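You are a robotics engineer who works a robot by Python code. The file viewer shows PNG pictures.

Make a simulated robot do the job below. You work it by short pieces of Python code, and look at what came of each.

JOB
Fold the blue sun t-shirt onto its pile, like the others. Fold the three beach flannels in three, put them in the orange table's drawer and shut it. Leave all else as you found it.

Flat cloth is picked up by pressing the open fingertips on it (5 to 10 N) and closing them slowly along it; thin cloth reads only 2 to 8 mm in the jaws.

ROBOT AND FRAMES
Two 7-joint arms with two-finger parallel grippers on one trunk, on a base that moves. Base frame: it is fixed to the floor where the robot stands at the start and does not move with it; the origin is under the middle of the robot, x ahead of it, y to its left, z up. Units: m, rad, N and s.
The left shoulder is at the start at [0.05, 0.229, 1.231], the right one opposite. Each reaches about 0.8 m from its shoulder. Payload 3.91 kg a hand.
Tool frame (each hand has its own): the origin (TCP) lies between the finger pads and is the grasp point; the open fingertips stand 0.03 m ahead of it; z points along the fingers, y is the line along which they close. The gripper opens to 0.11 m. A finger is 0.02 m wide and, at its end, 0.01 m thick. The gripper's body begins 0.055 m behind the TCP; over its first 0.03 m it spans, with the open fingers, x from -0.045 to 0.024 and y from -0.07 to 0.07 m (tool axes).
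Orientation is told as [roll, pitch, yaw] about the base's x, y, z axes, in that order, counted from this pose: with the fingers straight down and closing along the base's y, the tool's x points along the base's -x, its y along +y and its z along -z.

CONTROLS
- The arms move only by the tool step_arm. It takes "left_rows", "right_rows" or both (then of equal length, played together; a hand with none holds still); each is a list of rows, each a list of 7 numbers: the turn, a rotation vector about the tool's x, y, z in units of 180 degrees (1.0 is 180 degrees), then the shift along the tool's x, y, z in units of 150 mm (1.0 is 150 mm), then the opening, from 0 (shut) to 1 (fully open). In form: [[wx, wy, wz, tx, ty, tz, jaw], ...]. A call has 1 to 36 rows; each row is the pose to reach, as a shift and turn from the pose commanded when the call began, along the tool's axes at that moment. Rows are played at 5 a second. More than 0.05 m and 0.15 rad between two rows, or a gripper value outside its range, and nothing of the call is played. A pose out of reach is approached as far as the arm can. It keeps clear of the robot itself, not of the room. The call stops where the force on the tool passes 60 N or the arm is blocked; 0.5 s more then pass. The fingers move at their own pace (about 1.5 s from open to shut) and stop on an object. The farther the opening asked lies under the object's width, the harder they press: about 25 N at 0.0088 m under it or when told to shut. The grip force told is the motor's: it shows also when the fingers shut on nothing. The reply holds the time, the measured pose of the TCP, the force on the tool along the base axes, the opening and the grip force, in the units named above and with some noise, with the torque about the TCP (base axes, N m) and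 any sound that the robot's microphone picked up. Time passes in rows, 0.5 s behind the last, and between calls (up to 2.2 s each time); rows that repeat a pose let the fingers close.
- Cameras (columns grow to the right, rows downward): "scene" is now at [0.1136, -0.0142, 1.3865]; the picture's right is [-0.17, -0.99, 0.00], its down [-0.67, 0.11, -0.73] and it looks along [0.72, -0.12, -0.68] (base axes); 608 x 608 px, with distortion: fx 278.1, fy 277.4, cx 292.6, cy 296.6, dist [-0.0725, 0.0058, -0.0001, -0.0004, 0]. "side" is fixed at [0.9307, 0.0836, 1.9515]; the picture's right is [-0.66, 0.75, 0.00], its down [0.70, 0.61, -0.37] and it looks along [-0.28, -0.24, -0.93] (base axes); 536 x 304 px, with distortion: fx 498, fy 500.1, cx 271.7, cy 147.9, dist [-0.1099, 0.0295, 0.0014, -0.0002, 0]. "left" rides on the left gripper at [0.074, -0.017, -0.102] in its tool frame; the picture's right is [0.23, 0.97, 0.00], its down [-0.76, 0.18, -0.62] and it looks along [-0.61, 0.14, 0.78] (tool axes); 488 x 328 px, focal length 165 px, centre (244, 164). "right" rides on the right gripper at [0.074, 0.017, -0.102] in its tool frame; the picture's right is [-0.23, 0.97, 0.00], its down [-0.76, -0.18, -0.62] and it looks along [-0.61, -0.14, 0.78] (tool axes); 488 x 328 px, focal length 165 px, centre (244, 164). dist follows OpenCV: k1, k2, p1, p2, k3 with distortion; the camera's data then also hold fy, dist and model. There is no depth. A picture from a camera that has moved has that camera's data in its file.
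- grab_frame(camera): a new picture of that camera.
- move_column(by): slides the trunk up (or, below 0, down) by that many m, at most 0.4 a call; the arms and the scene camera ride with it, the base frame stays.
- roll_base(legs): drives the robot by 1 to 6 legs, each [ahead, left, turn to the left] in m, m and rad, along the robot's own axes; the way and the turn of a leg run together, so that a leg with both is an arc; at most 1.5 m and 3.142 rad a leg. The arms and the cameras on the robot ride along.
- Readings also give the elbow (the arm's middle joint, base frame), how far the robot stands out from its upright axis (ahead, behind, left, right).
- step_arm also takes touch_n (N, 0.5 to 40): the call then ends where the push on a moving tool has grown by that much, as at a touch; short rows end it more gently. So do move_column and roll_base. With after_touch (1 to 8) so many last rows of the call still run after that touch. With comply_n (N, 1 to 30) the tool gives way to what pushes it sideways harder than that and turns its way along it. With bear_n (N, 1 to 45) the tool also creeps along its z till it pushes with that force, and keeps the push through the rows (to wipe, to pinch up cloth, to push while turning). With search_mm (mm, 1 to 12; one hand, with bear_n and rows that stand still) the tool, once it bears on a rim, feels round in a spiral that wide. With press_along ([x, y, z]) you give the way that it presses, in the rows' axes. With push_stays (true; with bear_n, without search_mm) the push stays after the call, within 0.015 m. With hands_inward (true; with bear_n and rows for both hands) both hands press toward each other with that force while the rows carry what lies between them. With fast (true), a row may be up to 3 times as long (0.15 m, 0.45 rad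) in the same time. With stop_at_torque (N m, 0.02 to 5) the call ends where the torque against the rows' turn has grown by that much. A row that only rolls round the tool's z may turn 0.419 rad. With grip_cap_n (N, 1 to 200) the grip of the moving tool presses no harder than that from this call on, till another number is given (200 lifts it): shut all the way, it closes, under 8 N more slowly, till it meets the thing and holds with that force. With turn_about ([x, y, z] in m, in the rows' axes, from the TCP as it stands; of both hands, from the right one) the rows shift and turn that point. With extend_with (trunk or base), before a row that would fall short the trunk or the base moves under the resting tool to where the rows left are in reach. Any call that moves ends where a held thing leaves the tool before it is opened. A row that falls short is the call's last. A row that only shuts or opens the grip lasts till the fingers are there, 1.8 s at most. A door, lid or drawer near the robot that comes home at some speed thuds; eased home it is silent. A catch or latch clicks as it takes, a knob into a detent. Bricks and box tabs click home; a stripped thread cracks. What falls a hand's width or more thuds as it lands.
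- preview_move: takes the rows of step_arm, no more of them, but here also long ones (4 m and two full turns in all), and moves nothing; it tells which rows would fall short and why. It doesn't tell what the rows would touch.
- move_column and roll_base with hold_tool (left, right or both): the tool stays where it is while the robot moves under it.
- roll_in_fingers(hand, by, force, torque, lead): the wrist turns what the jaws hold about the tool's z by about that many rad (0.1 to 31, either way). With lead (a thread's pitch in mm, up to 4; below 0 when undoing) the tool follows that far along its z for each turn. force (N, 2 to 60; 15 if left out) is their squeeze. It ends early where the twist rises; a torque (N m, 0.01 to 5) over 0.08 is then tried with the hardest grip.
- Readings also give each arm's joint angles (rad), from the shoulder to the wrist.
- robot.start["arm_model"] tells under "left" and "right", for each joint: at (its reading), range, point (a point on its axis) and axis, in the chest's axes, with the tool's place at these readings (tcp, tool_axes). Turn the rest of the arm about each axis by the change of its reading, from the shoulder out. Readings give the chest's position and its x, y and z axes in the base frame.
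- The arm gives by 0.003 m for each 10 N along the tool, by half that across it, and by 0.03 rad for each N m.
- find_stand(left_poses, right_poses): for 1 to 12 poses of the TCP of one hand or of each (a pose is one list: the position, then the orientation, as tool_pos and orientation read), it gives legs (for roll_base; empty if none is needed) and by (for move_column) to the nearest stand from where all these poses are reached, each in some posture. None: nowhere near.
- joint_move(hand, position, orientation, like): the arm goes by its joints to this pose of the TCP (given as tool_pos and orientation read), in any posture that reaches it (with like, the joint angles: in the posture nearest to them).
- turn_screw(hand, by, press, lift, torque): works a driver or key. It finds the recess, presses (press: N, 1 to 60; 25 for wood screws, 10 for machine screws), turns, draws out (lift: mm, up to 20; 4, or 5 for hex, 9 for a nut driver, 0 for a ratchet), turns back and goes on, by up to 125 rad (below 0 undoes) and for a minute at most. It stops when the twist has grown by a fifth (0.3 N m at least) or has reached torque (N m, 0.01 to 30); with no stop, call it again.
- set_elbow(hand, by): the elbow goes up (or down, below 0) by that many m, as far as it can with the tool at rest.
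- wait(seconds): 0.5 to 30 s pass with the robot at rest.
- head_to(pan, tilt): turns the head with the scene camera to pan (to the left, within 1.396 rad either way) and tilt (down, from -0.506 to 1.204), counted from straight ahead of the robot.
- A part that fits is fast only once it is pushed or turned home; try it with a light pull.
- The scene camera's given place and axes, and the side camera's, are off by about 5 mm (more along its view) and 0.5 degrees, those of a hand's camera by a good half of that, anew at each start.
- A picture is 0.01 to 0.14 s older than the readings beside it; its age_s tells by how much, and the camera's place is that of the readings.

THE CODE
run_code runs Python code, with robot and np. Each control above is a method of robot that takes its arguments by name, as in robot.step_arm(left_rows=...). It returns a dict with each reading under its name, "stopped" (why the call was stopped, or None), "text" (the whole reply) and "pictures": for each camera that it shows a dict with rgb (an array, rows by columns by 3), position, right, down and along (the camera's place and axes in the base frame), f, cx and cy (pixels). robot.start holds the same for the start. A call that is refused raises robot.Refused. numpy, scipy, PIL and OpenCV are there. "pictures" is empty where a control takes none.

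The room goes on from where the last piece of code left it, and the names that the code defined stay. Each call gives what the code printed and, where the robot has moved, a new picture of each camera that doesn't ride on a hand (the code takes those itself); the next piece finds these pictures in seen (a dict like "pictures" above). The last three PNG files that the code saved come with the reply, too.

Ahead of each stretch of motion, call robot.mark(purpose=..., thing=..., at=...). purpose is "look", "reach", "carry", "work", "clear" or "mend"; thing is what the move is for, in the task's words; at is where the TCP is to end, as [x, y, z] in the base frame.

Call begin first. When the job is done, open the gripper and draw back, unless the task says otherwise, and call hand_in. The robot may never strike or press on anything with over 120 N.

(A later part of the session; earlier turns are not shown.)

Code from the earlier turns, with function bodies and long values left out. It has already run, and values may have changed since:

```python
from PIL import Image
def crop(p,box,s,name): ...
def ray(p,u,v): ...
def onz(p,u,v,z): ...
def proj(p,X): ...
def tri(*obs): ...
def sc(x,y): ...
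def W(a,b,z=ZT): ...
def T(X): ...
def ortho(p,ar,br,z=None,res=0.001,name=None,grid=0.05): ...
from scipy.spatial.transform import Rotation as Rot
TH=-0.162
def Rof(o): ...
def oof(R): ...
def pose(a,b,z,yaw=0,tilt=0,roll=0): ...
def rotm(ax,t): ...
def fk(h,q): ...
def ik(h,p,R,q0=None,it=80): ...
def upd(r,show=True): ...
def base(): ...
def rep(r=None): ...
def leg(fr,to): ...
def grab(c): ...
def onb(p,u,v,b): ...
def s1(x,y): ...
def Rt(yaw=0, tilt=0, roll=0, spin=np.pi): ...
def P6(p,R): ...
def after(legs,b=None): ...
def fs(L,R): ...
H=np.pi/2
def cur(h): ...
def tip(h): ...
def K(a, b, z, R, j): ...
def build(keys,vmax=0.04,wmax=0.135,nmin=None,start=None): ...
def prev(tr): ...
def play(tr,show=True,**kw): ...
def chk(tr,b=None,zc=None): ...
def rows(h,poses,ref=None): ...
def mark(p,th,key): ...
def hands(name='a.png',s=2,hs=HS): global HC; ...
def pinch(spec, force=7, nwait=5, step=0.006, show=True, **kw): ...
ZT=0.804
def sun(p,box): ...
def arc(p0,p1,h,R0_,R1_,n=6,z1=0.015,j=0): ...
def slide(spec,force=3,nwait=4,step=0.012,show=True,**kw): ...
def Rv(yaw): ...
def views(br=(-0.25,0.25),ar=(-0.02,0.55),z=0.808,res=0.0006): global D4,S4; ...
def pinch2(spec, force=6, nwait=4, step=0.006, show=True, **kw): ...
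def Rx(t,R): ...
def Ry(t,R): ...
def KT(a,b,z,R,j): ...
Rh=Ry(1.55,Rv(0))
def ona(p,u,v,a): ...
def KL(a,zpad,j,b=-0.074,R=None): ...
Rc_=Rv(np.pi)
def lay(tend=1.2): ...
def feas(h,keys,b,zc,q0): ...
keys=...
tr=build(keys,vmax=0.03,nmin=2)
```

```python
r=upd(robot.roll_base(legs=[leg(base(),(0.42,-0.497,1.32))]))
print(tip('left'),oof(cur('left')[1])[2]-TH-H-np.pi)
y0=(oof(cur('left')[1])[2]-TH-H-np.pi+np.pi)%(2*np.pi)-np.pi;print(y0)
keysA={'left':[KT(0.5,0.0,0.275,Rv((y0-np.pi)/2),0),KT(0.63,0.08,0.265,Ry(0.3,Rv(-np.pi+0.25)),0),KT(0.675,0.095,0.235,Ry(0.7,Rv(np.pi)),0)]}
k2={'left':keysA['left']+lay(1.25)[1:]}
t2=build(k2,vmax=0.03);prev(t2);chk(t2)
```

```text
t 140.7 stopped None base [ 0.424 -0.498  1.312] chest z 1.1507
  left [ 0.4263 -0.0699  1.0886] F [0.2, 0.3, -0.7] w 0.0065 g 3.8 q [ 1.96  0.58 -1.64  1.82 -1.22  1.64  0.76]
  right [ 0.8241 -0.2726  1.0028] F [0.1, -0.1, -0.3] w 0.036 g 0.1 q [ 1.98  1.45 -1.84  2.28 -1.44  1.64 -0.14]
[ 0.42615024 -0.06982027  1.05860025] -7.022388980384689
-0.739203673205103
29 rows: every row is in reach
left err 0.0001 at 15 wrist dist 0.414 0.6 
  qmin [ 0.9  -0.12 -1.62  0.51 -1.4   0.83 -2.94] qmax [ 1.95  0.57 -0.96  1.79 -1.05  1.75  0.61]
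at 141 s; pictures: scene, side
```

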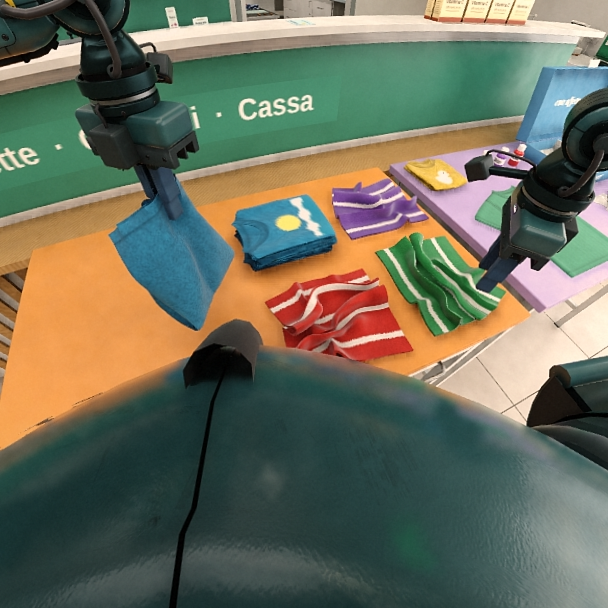

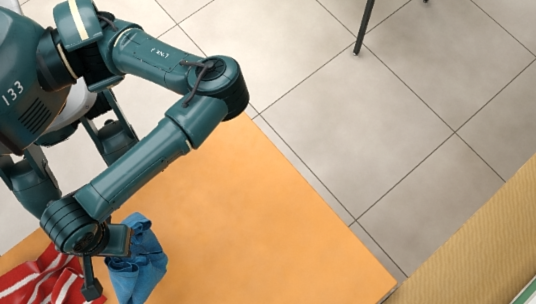

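```python
S5=grab('scene')
ortho(S5,(0.48,0.82),(-0.03,0.26),z=0.86,name='c.png',res=0.0005,grid=0.02)
tr=build(keysA,vmax=0.03)
r=play(tr)
hands('a.png')
S6=grab('scene');crop(S6,(170,90,420,310),4,'b.png');print(tip('left'))
```

```text
t 148.4 stopped None base [ 0.424 -0.498  1.312] chest z 1.151
  left [0.6539 0.0961 1.0621] F [-0.5, 0.1, -0.7] w 0.0044 g 24.4 q [ 1.57  0.03 -1.28  0.73 -1.37  1.19 -2.24]
  right [ 0.8231 -0.272   1.0028] F [-0.2, 0.2, -0.2] w 0.036 g 0.1 q [ 1.98  1.45 -1.84  2.28 -1.44  1.64 -0.14]
  > left joints allow a turn about the tool's z of: [0.698, -5.236]
[0.67323933 0.0962066  1.03919343]
at 149 s; pictures: scene, side, c.png, a.png, b.png
```

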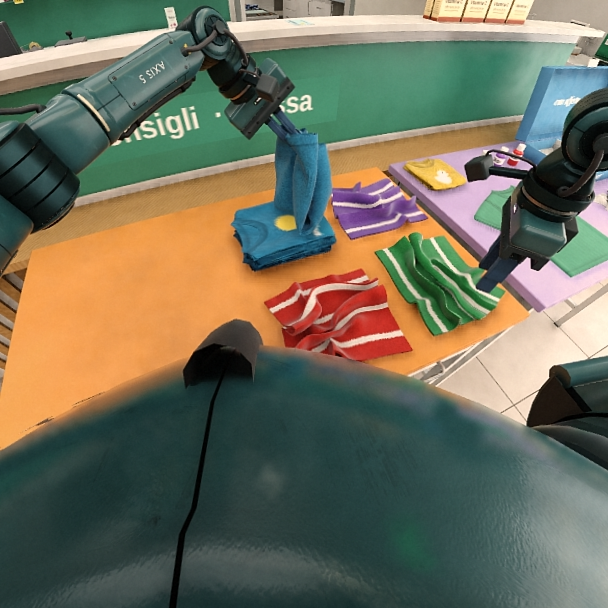

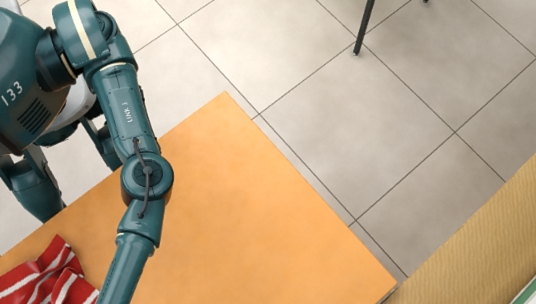

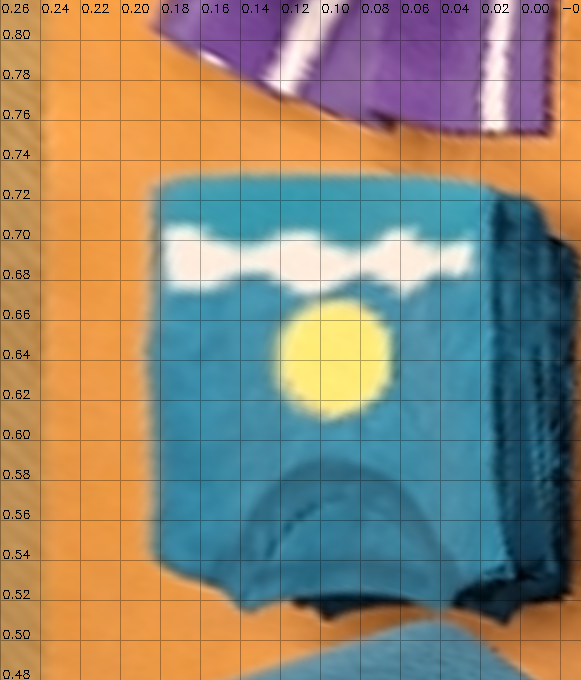

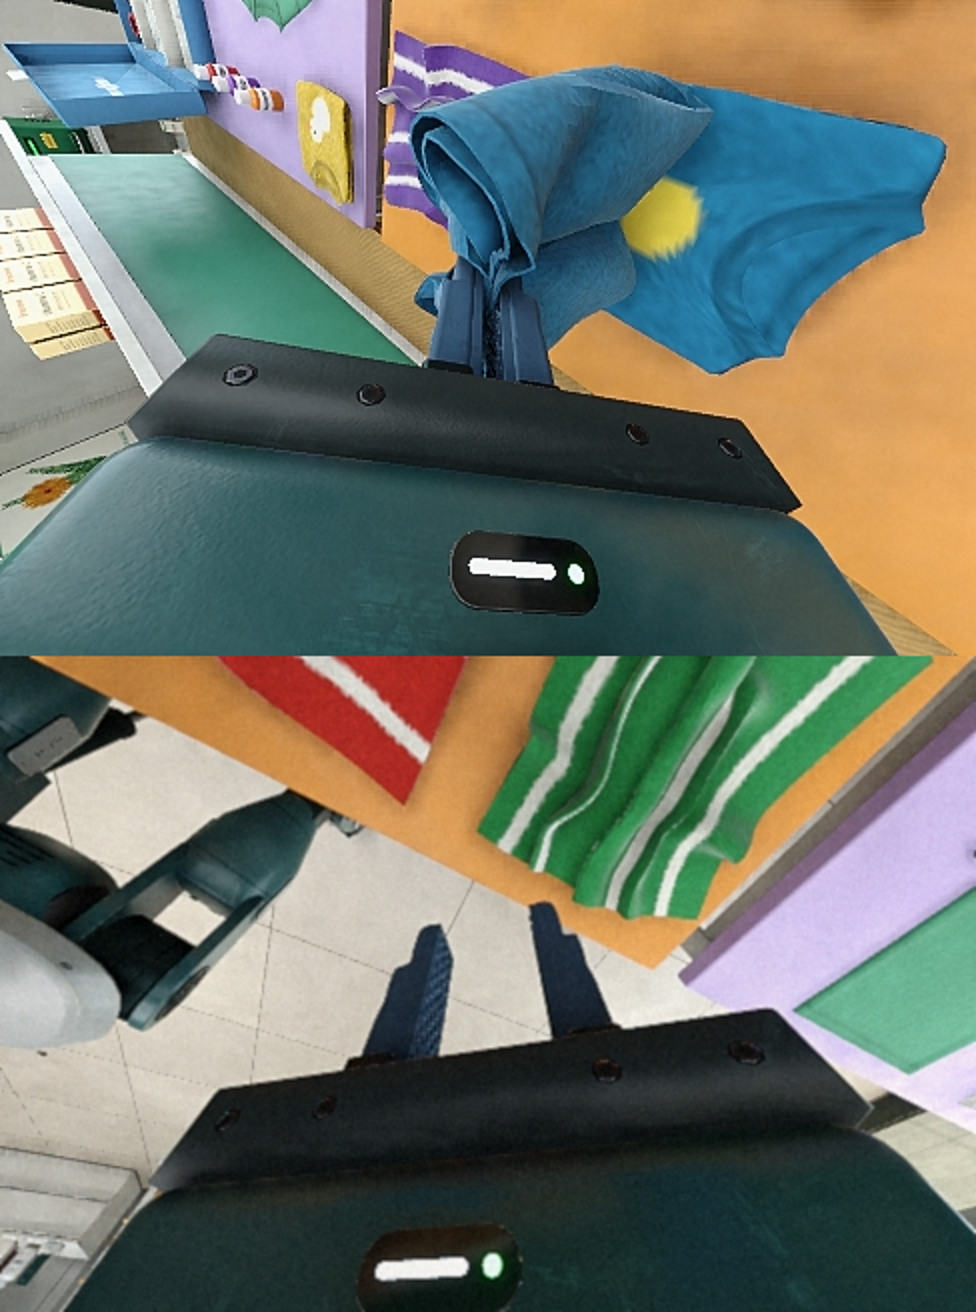

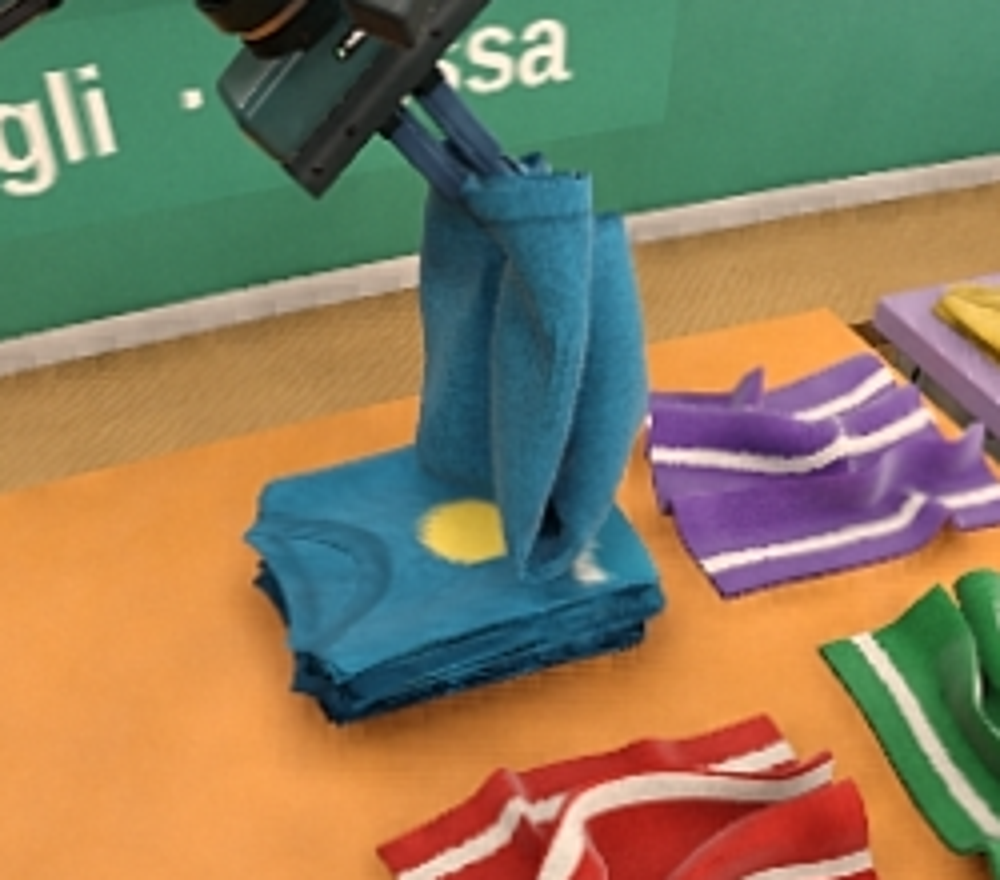

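```python
Rc_=Rv(np.pi)
ks=[KT(0.73,0.096,0.228,Ry(1.0,Rc_),0),KT(0.752,0.096,0.208,Ry(1.15,Rc_),0),KT(0.715,0.096,0.195,Ry(1.1,Rc_),0),KT(0.655,0.096,0.168,Ry(1.1,Rc_),0),KT(0.607,0.096,0.122,Ry(1.2,Rc_),0),KT(0.582,0.096,0.082,Ry(1.28,Rc_),0)]
t2=build({'left':ks},vmax=0.022,nmin=2);prev(t2);chk(t2)
```

```text
17 rows: every row is in reach
left err 0.0001 at 4 wrist dist 0.541 0.594 
  qmin [ 0.89 -0.08 -1.25  0.62 -1.35  0.83 -2.94] qmax [ 1.53  0.37 -0.91  1.1  -1.07  1.1  -2.27]
at 151 s; pictures: scene, side
```

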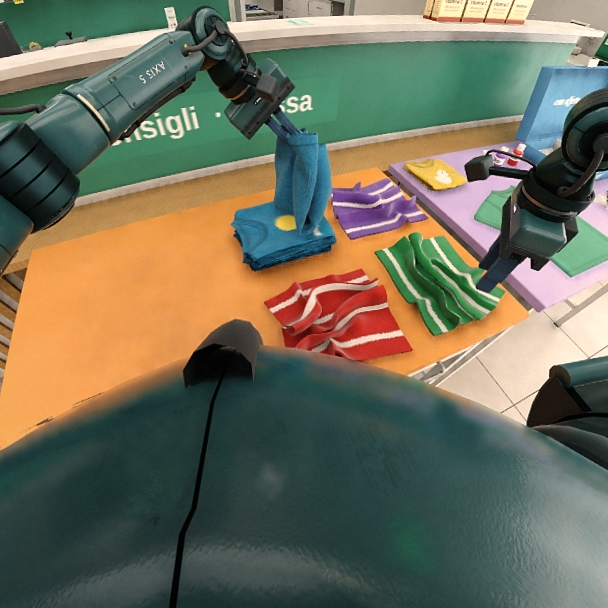

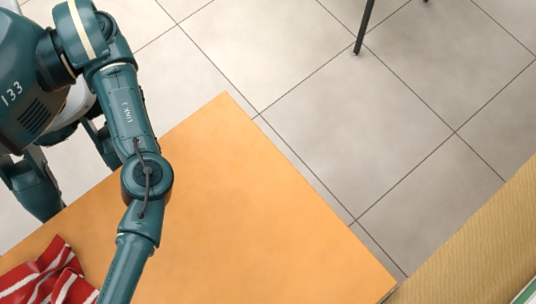

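```python
r=play(build({'left':ks[:2]},vmax=0.022,nmin=2))
hands('a.png',hs=['left'])
S6=grab('scene');crop(S6,(190,90,440,310),4,'b.png');print(tip('left'))
```

```text
t 153.6 stopped None base [ 0.424 -0.498  1.312] chest z 1.151
  left [0.7261 0.0946 1.0247] F [-0.3, 0.0, -0.6] w 0.0044 g 24.7 q [ 1.34 -0.09 -1.06  0.59 -1.23  0.86 -2.62]
  right [ 0.8231 -0.272   1.0028] F [-0.1, 0.3, 0.0] w 0.036 g 0.0 q [ 1.98  1.45 -1.84  2.28 -1.44  1.64 -0.14]
  > left joints allow a turn about the tool's z of: [0.349, -5.76]
[0.75343297 0.09447035 1.01244538]
at 154 s; pictures: scene, side, a.png, b.png
```

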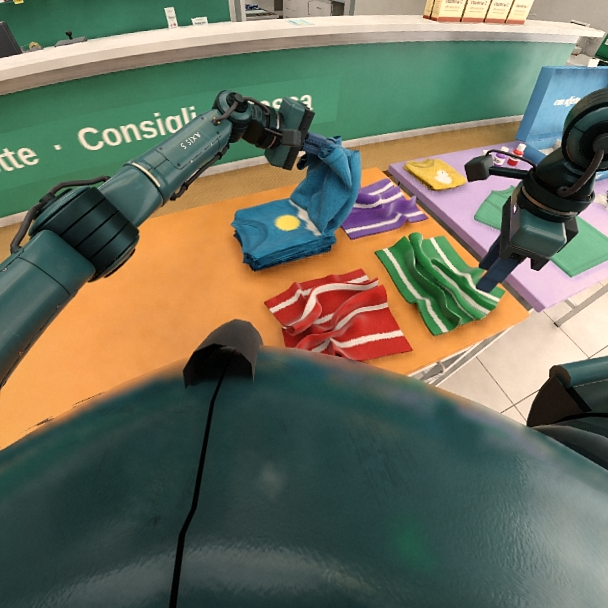

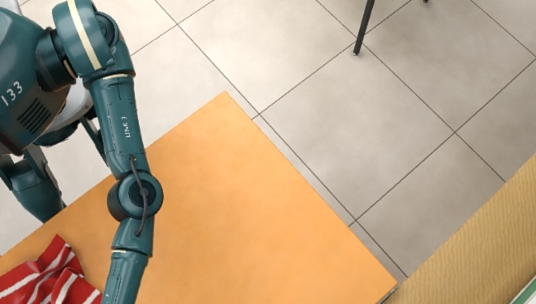

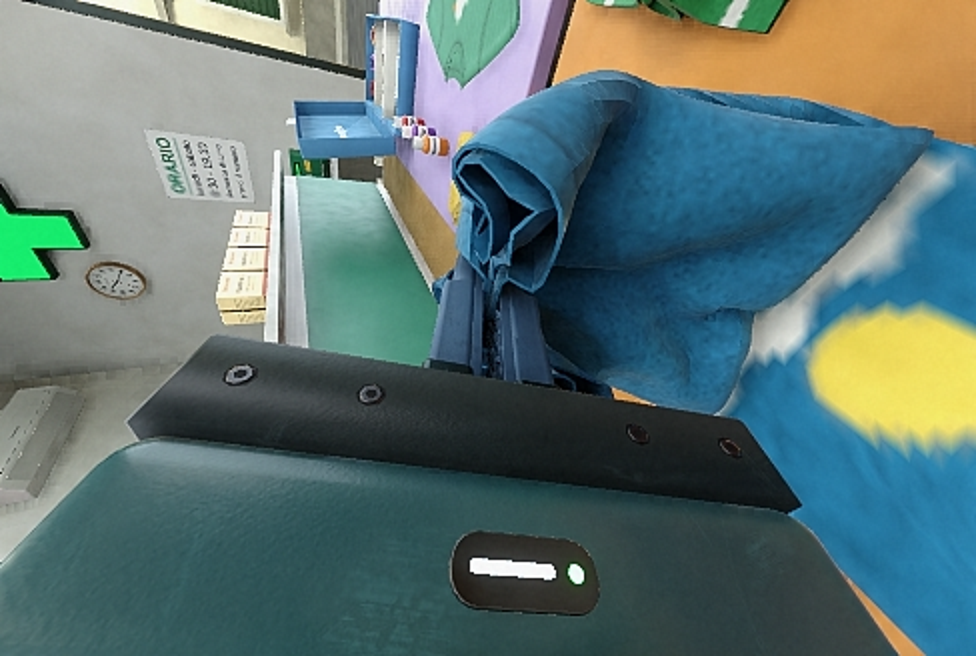

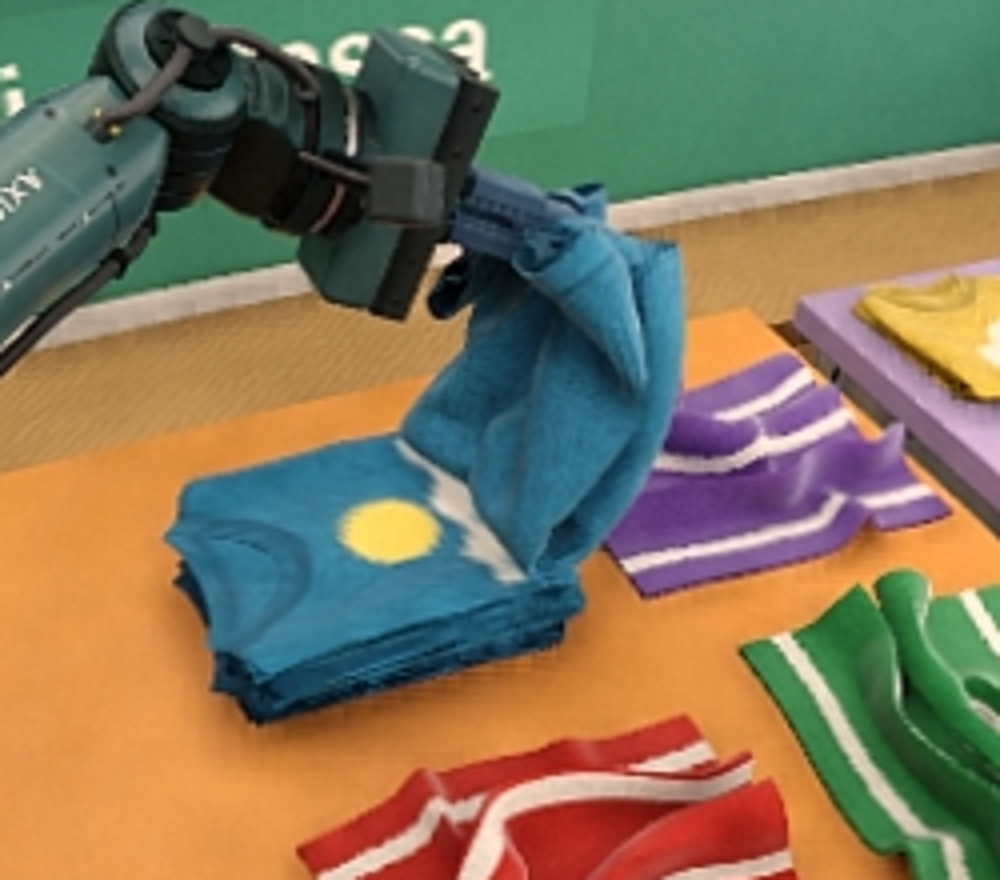

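```python
ks=[KT(0.755,0.096,0.236,Ry(1.15,Rc_),0),KT(0.752,0.096,0.232,Ry(1.12,Rc_),0),KT(0.735,0.096,0.206,Ry(1.05,Rc_),0),KT(0.70,0.096,0.19,Ry(1.05,Rc_),0),KT(0.655,0.096,0.165,Ry(1.1,Rc_),0)]
tr=build({'left':ks},vmax=0.018,nmin=2);prev(tr)
r=play(tr)
hands('a.png',hs=['left'])
S6=grab('scene');crop(S6,(190,90,440,310),4,'b.png');print(tip('left'))
```

```text
12 rows: every row is in reach
t 156.7 stopped None base [ 0.424 -0.498  1.312] chest z 1.151
  left [0.628  0.0957 0.9827] F [0.1, 0.1, -0.3] w 0.0044 g 25.2 q [ 1.2   0.25 -1.11  1.02 -1.27  0.85 -2.49]
  right [ 0.8232 -0.272   1.0028] F [-0.1, 0.2, -0.2] w 0.036 g 0.1 q [ 1.98  1.45 -1.84  2.28 -1.44  1.64 -0.14]
  > left joints allow a turn about the tool's z of: [0.524, -6.283]
[0.65464359 0.0957315  0.96893197]
at 157 s; pictures: scene, side, a.png, b.png
```

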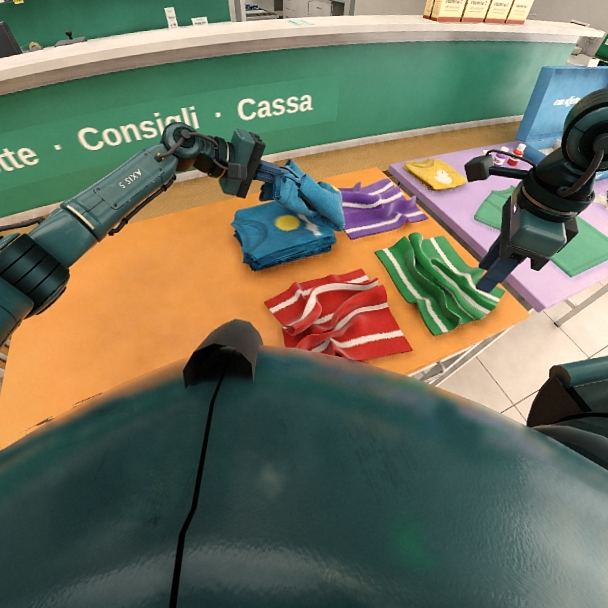

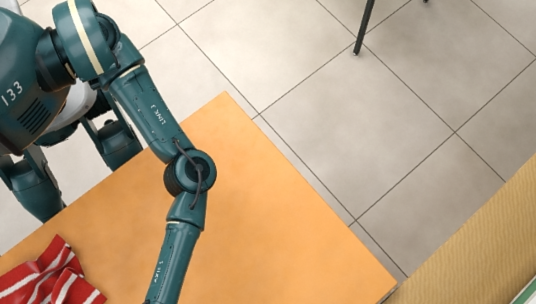

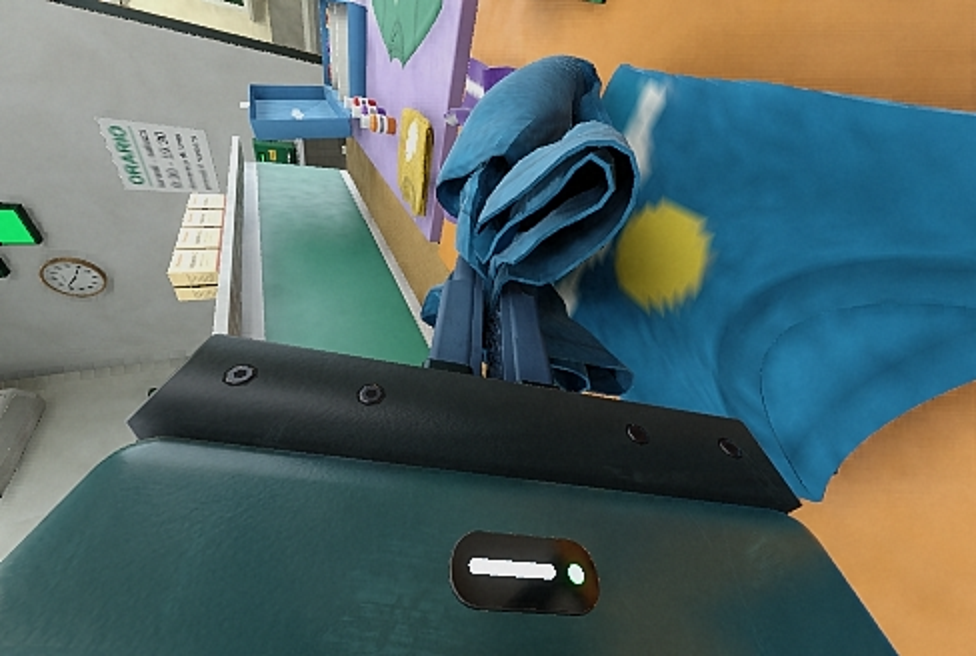

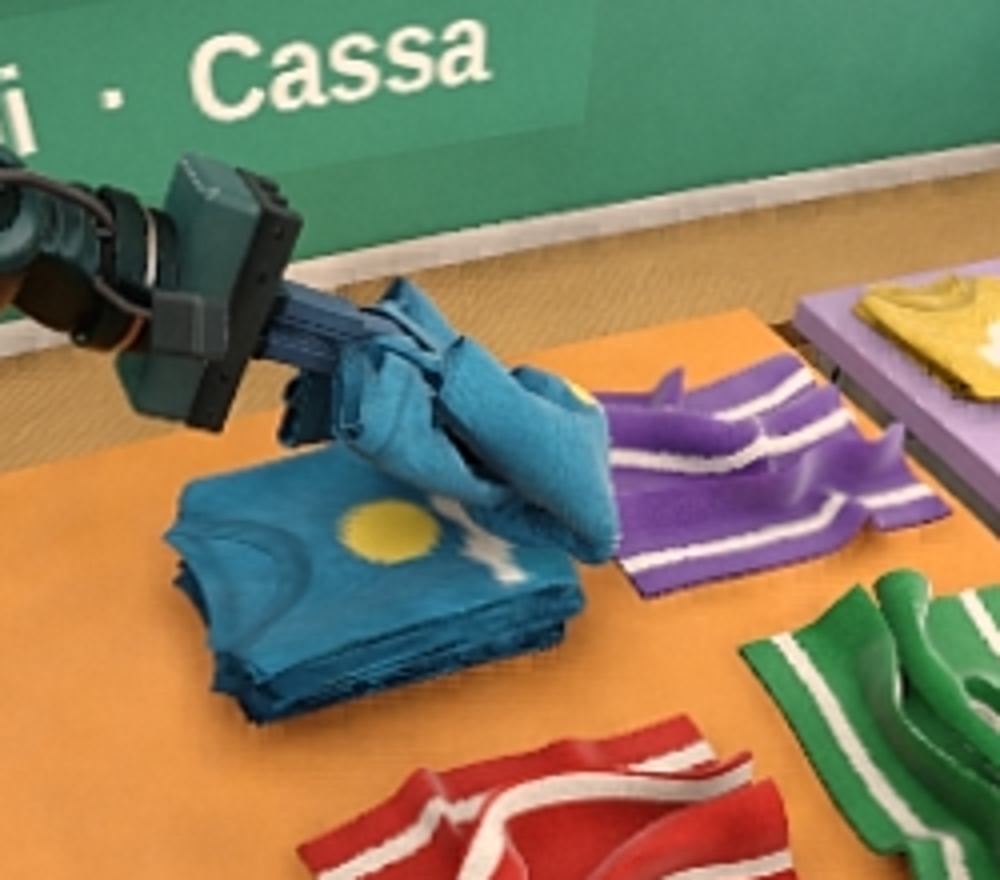

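```python
ks=[KT(0.612,0.096,0.128,Ry(1.2,Rc_),0),KT(0.585,0.096,0.095,Ry(1.27,Rc_),0),KT(0.577,0.096,0.08,Ry(1.3,Rc_),0)]
tr=build({'left':ks},vmax=0.018,nmin=2);prev(tr)
r=play(tr)
hands('a.png',hs=['left'])
S6=grab('scene');crop(S6,(190,140,380,300),5.5,'b.png');print(tip('left'))
ortho(S6,(0.46,0.82),(-0.05,0.26),z=0.885,name='c.png',res=0.0005,grid=0.02)
```

```text
9 rows: every row is in reach
t 160.2 stopped None base [ 0.424 -0.498  1.312] chest z 1.151
  left [0.5482 0.0962 0.8911] F [0.4, 0.0, 0.2] w 0.0044 g 24.8 q [ 0.87  0.36 -0.88  1.03 -1.06  0.88 -2.98]
  right [ 0.823  -0.272   1.0028] F [-0.2, 0.2, -0.2] w 0.036 g 0.1 q [ 1.98  1.45 -1.84  2.28 -1.44  1.64 -0.14]
  > left joints allow a turn about the tool's z of: [0.0, -6.283]
[0.57708129 0.09626776 0.88307505]
at 161 s; pictures: scene, side, a.png, b.png, c.png
```

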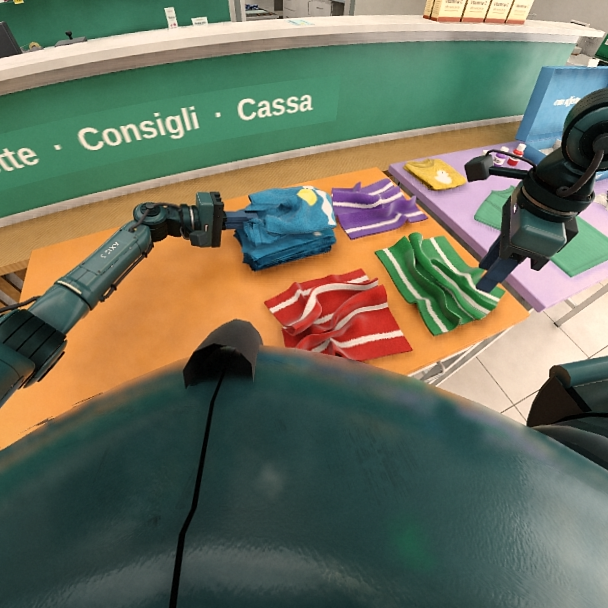

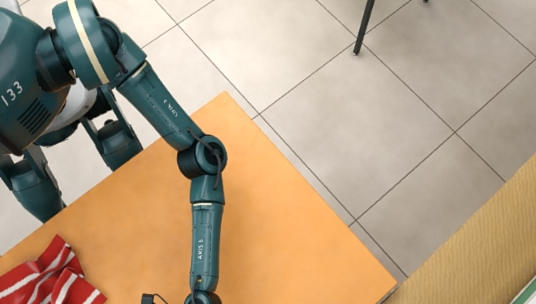

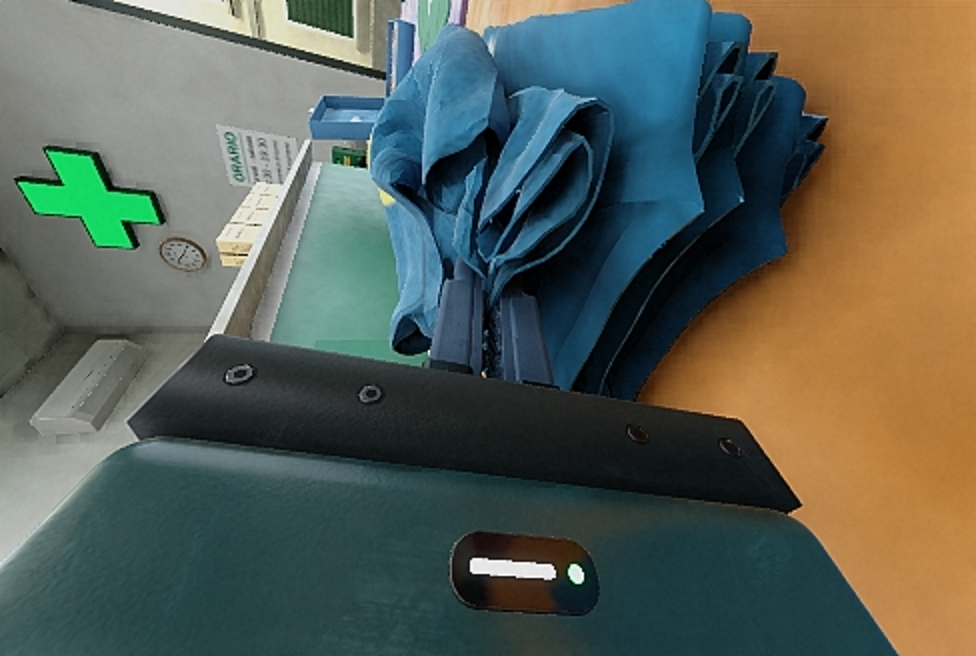

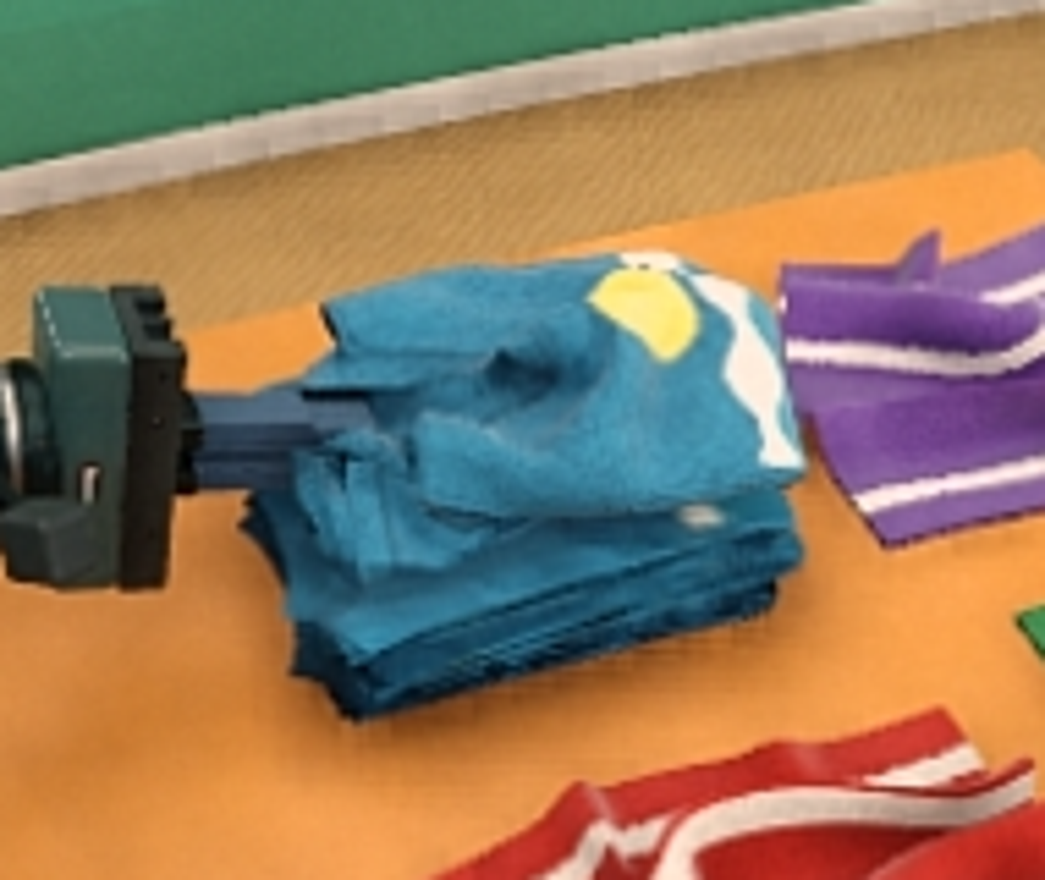

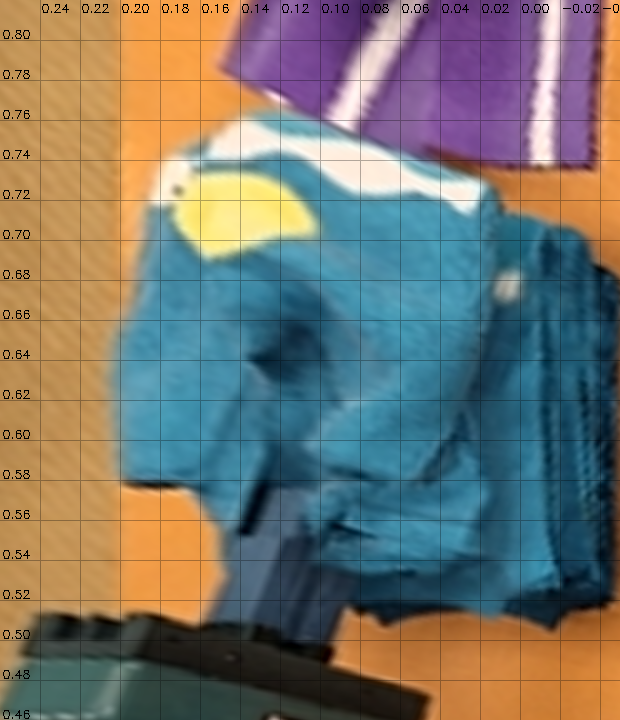

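```python
Re=cur('left')[1]
keys={'left':[KT(0.574,0.096,0.086,Re,0.02),KT(0.53,0.096,0.09,Ry(1.28,Rc_),0.024),KT(0.49,0.105,0.115,Ry(1.15,Rc_),0.04)]}
tr=build(keys,vmax=0.018,nmin=[3,2,2]);prev(tr)
mark('clear','blue sun t-shirt',keys['left'][-1])
CA=HC['left']
r=play(tr)
hands('a.png',hs=['left'],s=2.5)
S6=grab('scene');crop(S6,(190,140,380,300),5.5,'b.png');print(tip('left'))
ortho(S6,(0.46,0.82),(-0.05,0.26),z=0.885,name='c.png',res=0.0005,grid=0.02)
```

```text
9 rows: every row is in reach
t 163.8 stopped None base [ 0.424 -0.498  1.312] chest z 1.1515
  left [0.462  0.1062 0.9308] F [-0.2, 0.0, -0.2] w 0.0394 g 0.1 q [ 0.95  0.62 -0.94  1.22 -1.09  0.97 -2.78]
  right [ 0.823  -0.272   1.0028] F [0.0, 0.5, 0.0] w 0.036 g 0.0 q [ 1.98  1.45 -1.84  2.28 -1.44  1.64 -0.14]
  > left joints allow a turn about the tool's z of: [0.175, -6.283]
[0.48945969 0.10616485 0.91865506]
at 164 s; pictures: scene, side, a.png, b.png, c.png
```

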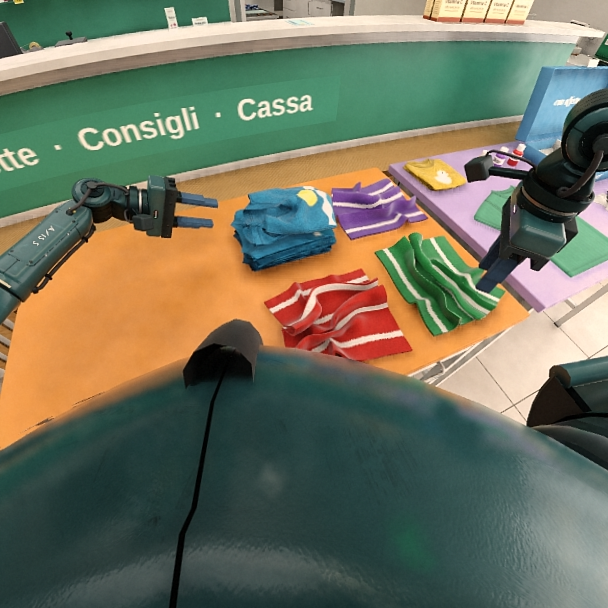

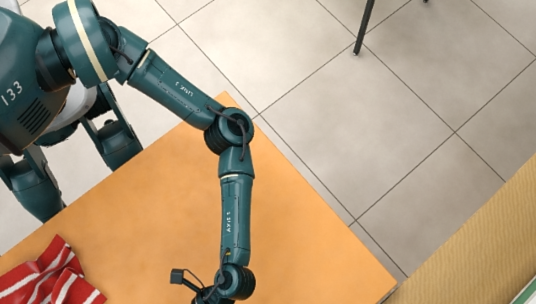

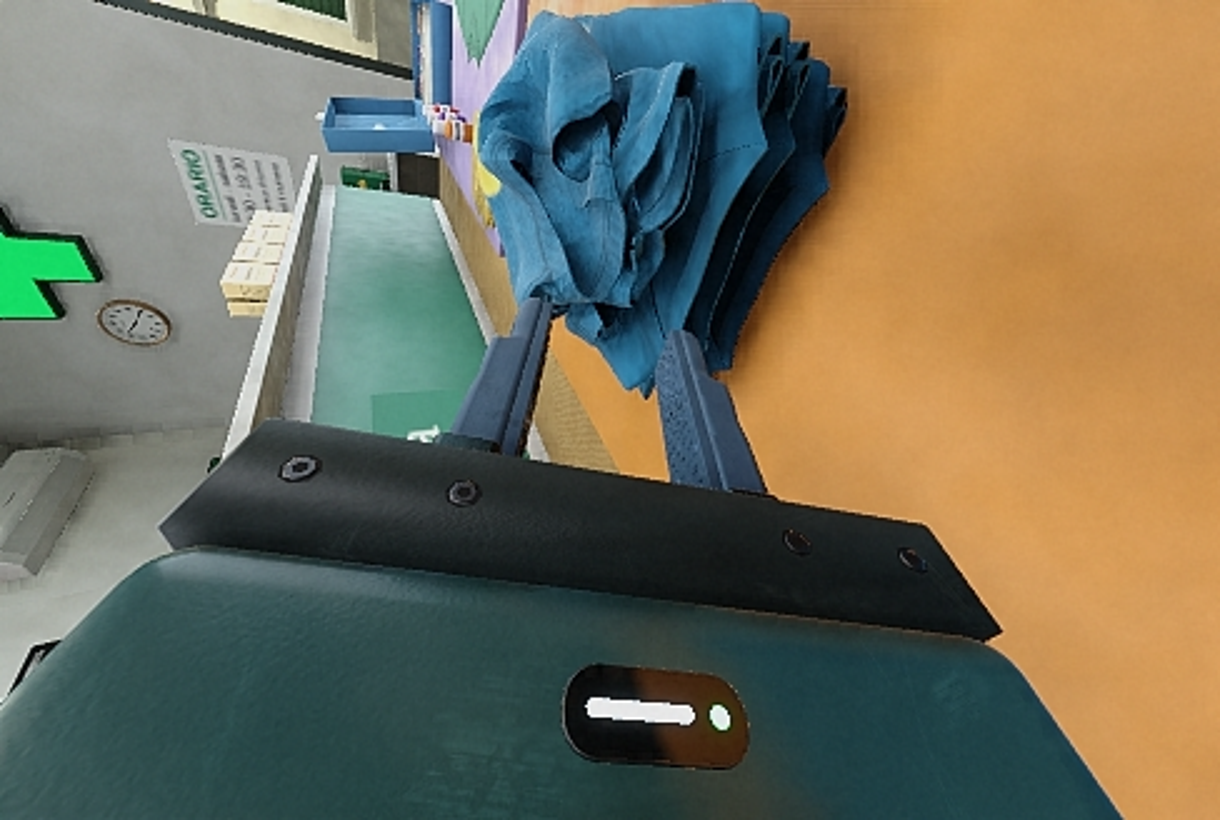

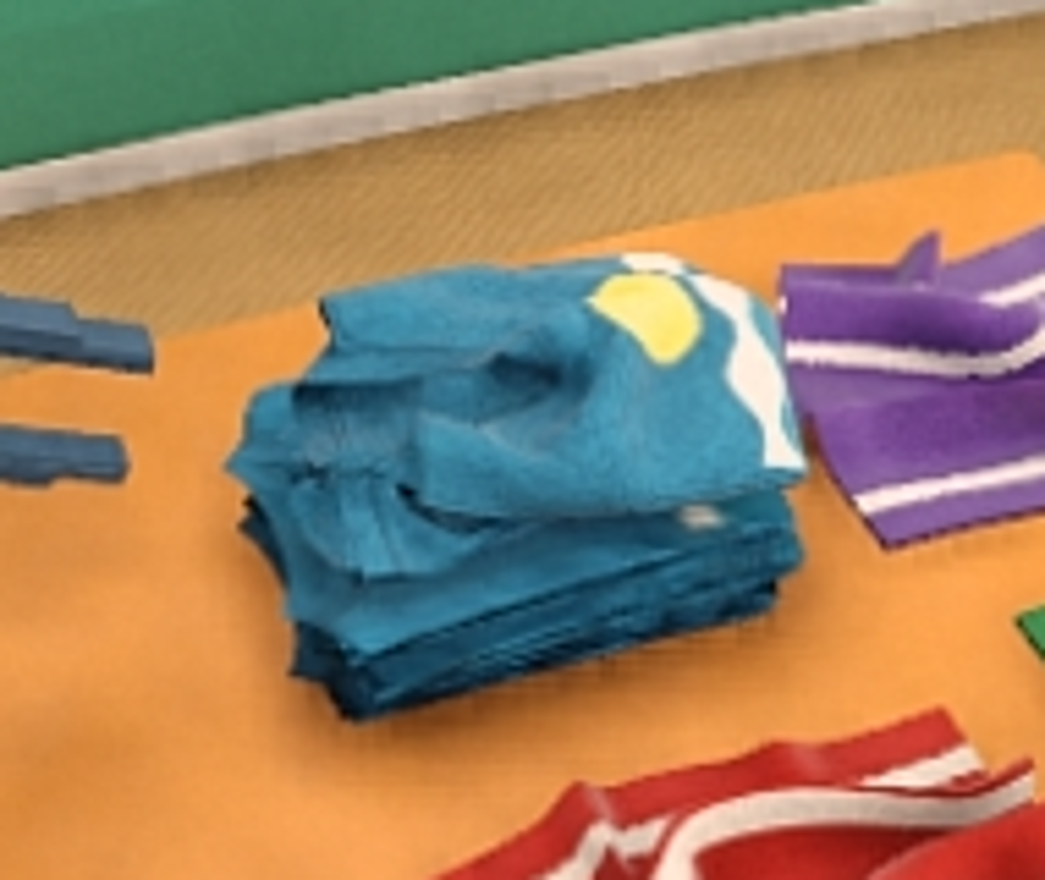

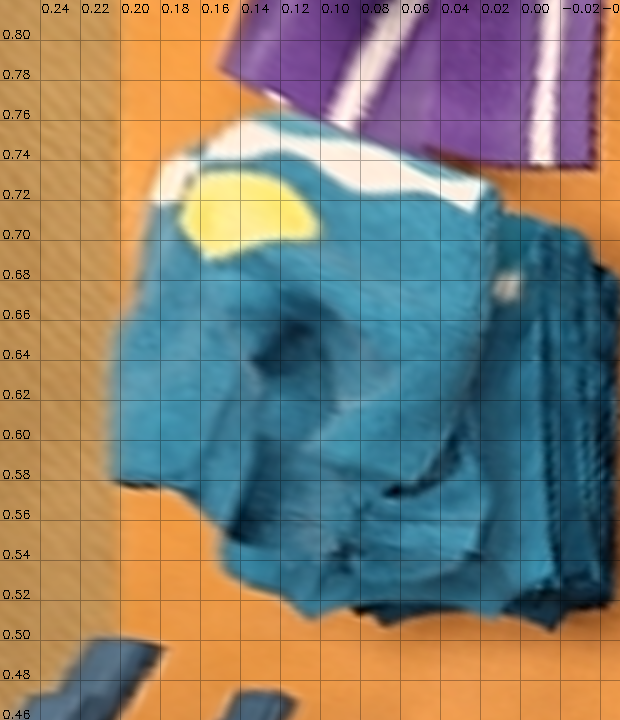

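```python
CB=HC['left']
im=Image.fromarray(np.asarray(CB['rgb']).astype(np.uint8)).crop((170,0,350,170)).resize((1080,1020),Image.BICUBIC).rotate(-90,expand=True);im.save('a.png')
def s6(x,y):return(190+x/5.5-0.4,140+y/5.5-0.4)
def cb(x,y):return(x/2.5-0.3,y/2.5-0.3)
for nm,(u,v) in dict(sun_edge=((592,298),(500,188)),neck=((545,372),(520,160)),farcollar=((300,385),(575,300)),hemcorner=((365,577),(686,63)),nearcollar=((422,420),(553,150))).items():
    X,e=tri((S6,*s6(*u)),(CB,*cb(*v)));print(nm,(T(X)-[0,0,ZT]).round(3),e)
```

```text
sun_edge [0.671 0.103 0.117] [0.0026, 0.0026]
neck [0.64  0.078 0.111] [0.0012, 0.0012]
farcollar [0.549 0.117 0.103] [0.0012, 0.0012]
hemcorner [0.545 0.022 0.081] [0.0001, 0.0001]
nearcollar [0.584 0.063 0.113] [0.0003, 0.0003]
at 164 s; pictures: a.png
```

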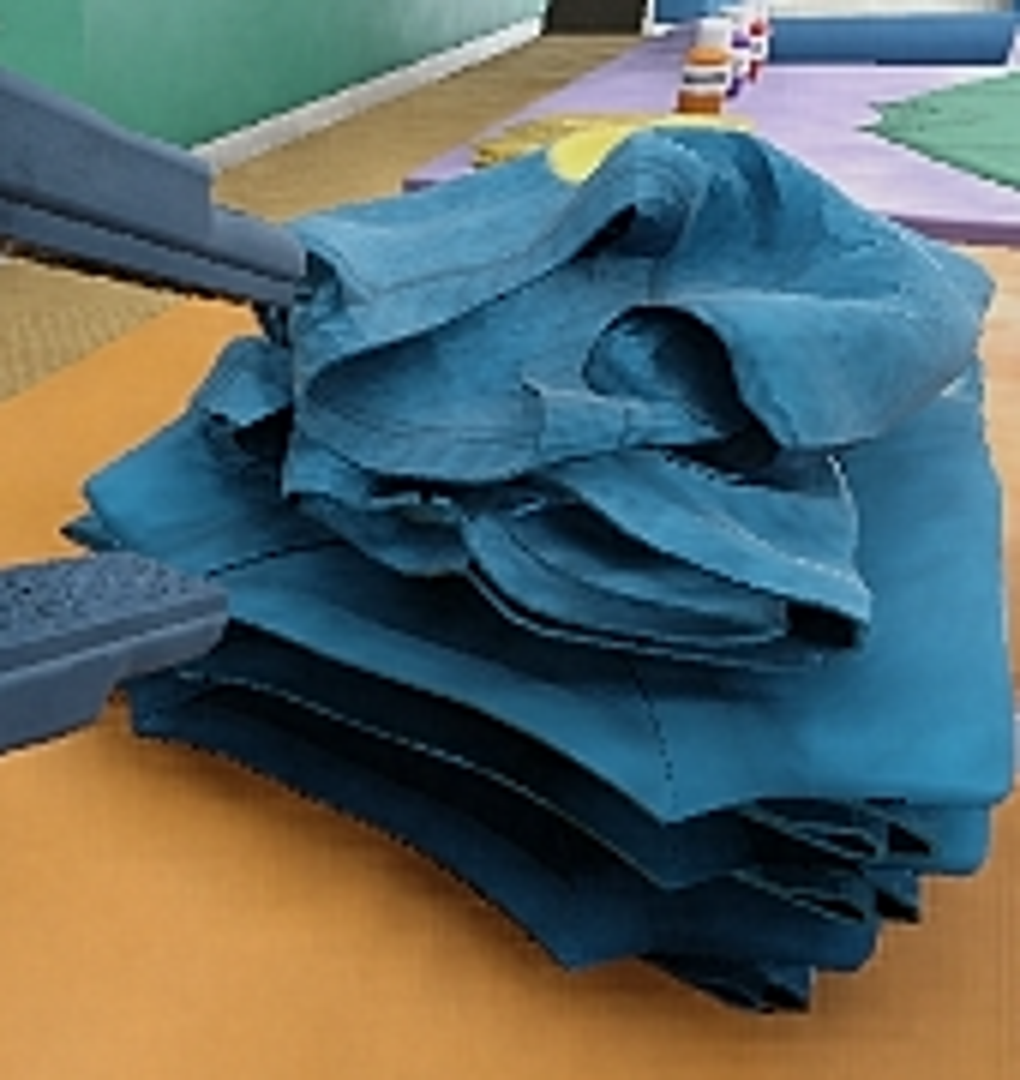

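```python
def rb(x,y):return(170+y/6-0.4,(1020-x)/6-0.4)
for nm,(u,v) in dict(backneck=((300,455),(400,478)),neartip=((362,452),(528,382)),cornerN=((440,512),(785,450)),farsh=((325,300),(300,240)),loopin=((418,440),(588,370))).items():
    X,e=tri((S6,*s6(*u)),(CB,*rb(*v)));print(nm,(T(X)-[0,0,ZT]).round(3),e)
for a in(0.56,0.58,0.6):print(a,[(ona(CB,*rb(*v),a)-[0,0,ZT]).round(3) for v in[(450,400),(520,330),(400,345),(520,285),(590,360)]])
Rsp=Ry(1.1,Rv(-np.pi/2))
ks=[KT(0.51,0.1,0.135,Ry(1.12,Rv(-2.3)),0.02),KT(0.545,0.093,0.118,Rsp,0.0)]
tr=build({'left':ks},vmax=0.02,nmin=2);prev(tr);chk(tr)
```

```text
backneck [0.54  0.092 0.088] [0.0004, 0.0004]
neartip [0.562 0.076 0.1  ] [0.0038, 0.0038]
cornerN [0.581 0.038 0.09 ] [0.0009, 0.0009]
farsh [0.567 0.129 0.126] [0.003, 0.003]
loopin [0.584 0.072 0.098] [0.0007, 0.0007]
0.56 [array([0.56 , 0.091, 0.097]), array([0.56 , 0.08 , 0.114]), array([0.56 , 0.102, 0.107]), array([0.56 , 0.081, 0.122]), array([0.56 , 0.068, 0.11 ])]
0.58 [array([0.58 , 0.098, 0.088]), array([0.58 , 0.085, 0.106]), array([0.58 , 0.109, 0.098]), array([0.58 , 0.087, 0.115]), array([0.58 , 0.072, 0.102])]
0.6 [array([0.6  , 0.104, 0.078]), array([0.6  , 0.09 , 0.098]), array([0.6  , 0.117, 0.09 ]), array([0.6  , 0.092, 0.109]), array([0.6  , 0.076, 0.094])]
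13 rows: every row is in reach
left err 0.0002 at 4 wrist dist 0.513 0.52 
  qmin [ 0.96  0.58 -1.24  1.24 -1.08  0.79 -2.64] qmax [ 1.13  0.64 -0.96  1.28 -1.01  0.96 -1.12]
at 164 s; pictures: scene, side
```

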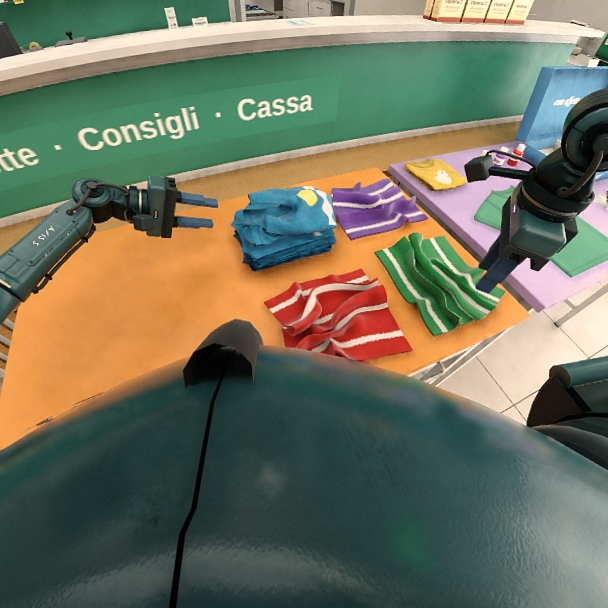

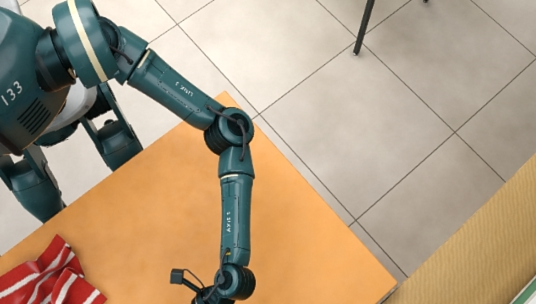

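```python
Rsp=Ry(0.95,Rv(-np.pi/2))
ks=[KT(0.505,0.1,0.135,Ry(1.05,Rv(-2.3)),0.02),KT(0.535,0.093,0.13,Rsp,0.0)]
tr=build({'left':ks},vmax=0.02,nmin=2)
robot.mark(purpose='mend',thing='blue sun t-shirt',at=[float(x) for x in W(0.56,0.093,0.91)])
r=play(tr)
hands('a.png',hs=['left'],s=2.5);CC=HC['left']
crop(CC,(140,20,350,190),5,'b.png')
ortho(CC,(0.5,0.76),(-0.03,0.22),z=ZT+0.10,name='c.png',res=0.0003,grid=0.02)
```

```text
t 167.0 stopped None base [ 0.424 -0.498  1.312] chest z 1.1512
  left [0.5109 0.0926 0.9514] F [-0.4, 0.0, -0.2] w 0.0 g 19.0 q [ 1.25  0.59 -1.32  1.28 -1.13  0.87 -0.93]
  right [ 0.8229 -0.2719  1.0028] F [-0.2, -0.1, -0.2] w 0.036 g 0.2 q [ 1.98  1.45 -1.84  2.28 -1.44  1.64 -0.14]
  > left joints allow a turn about the tool's z of: [2.094, -4.887]
at 167 s; pictures: scene, side, a.png, b.png, c.png
```

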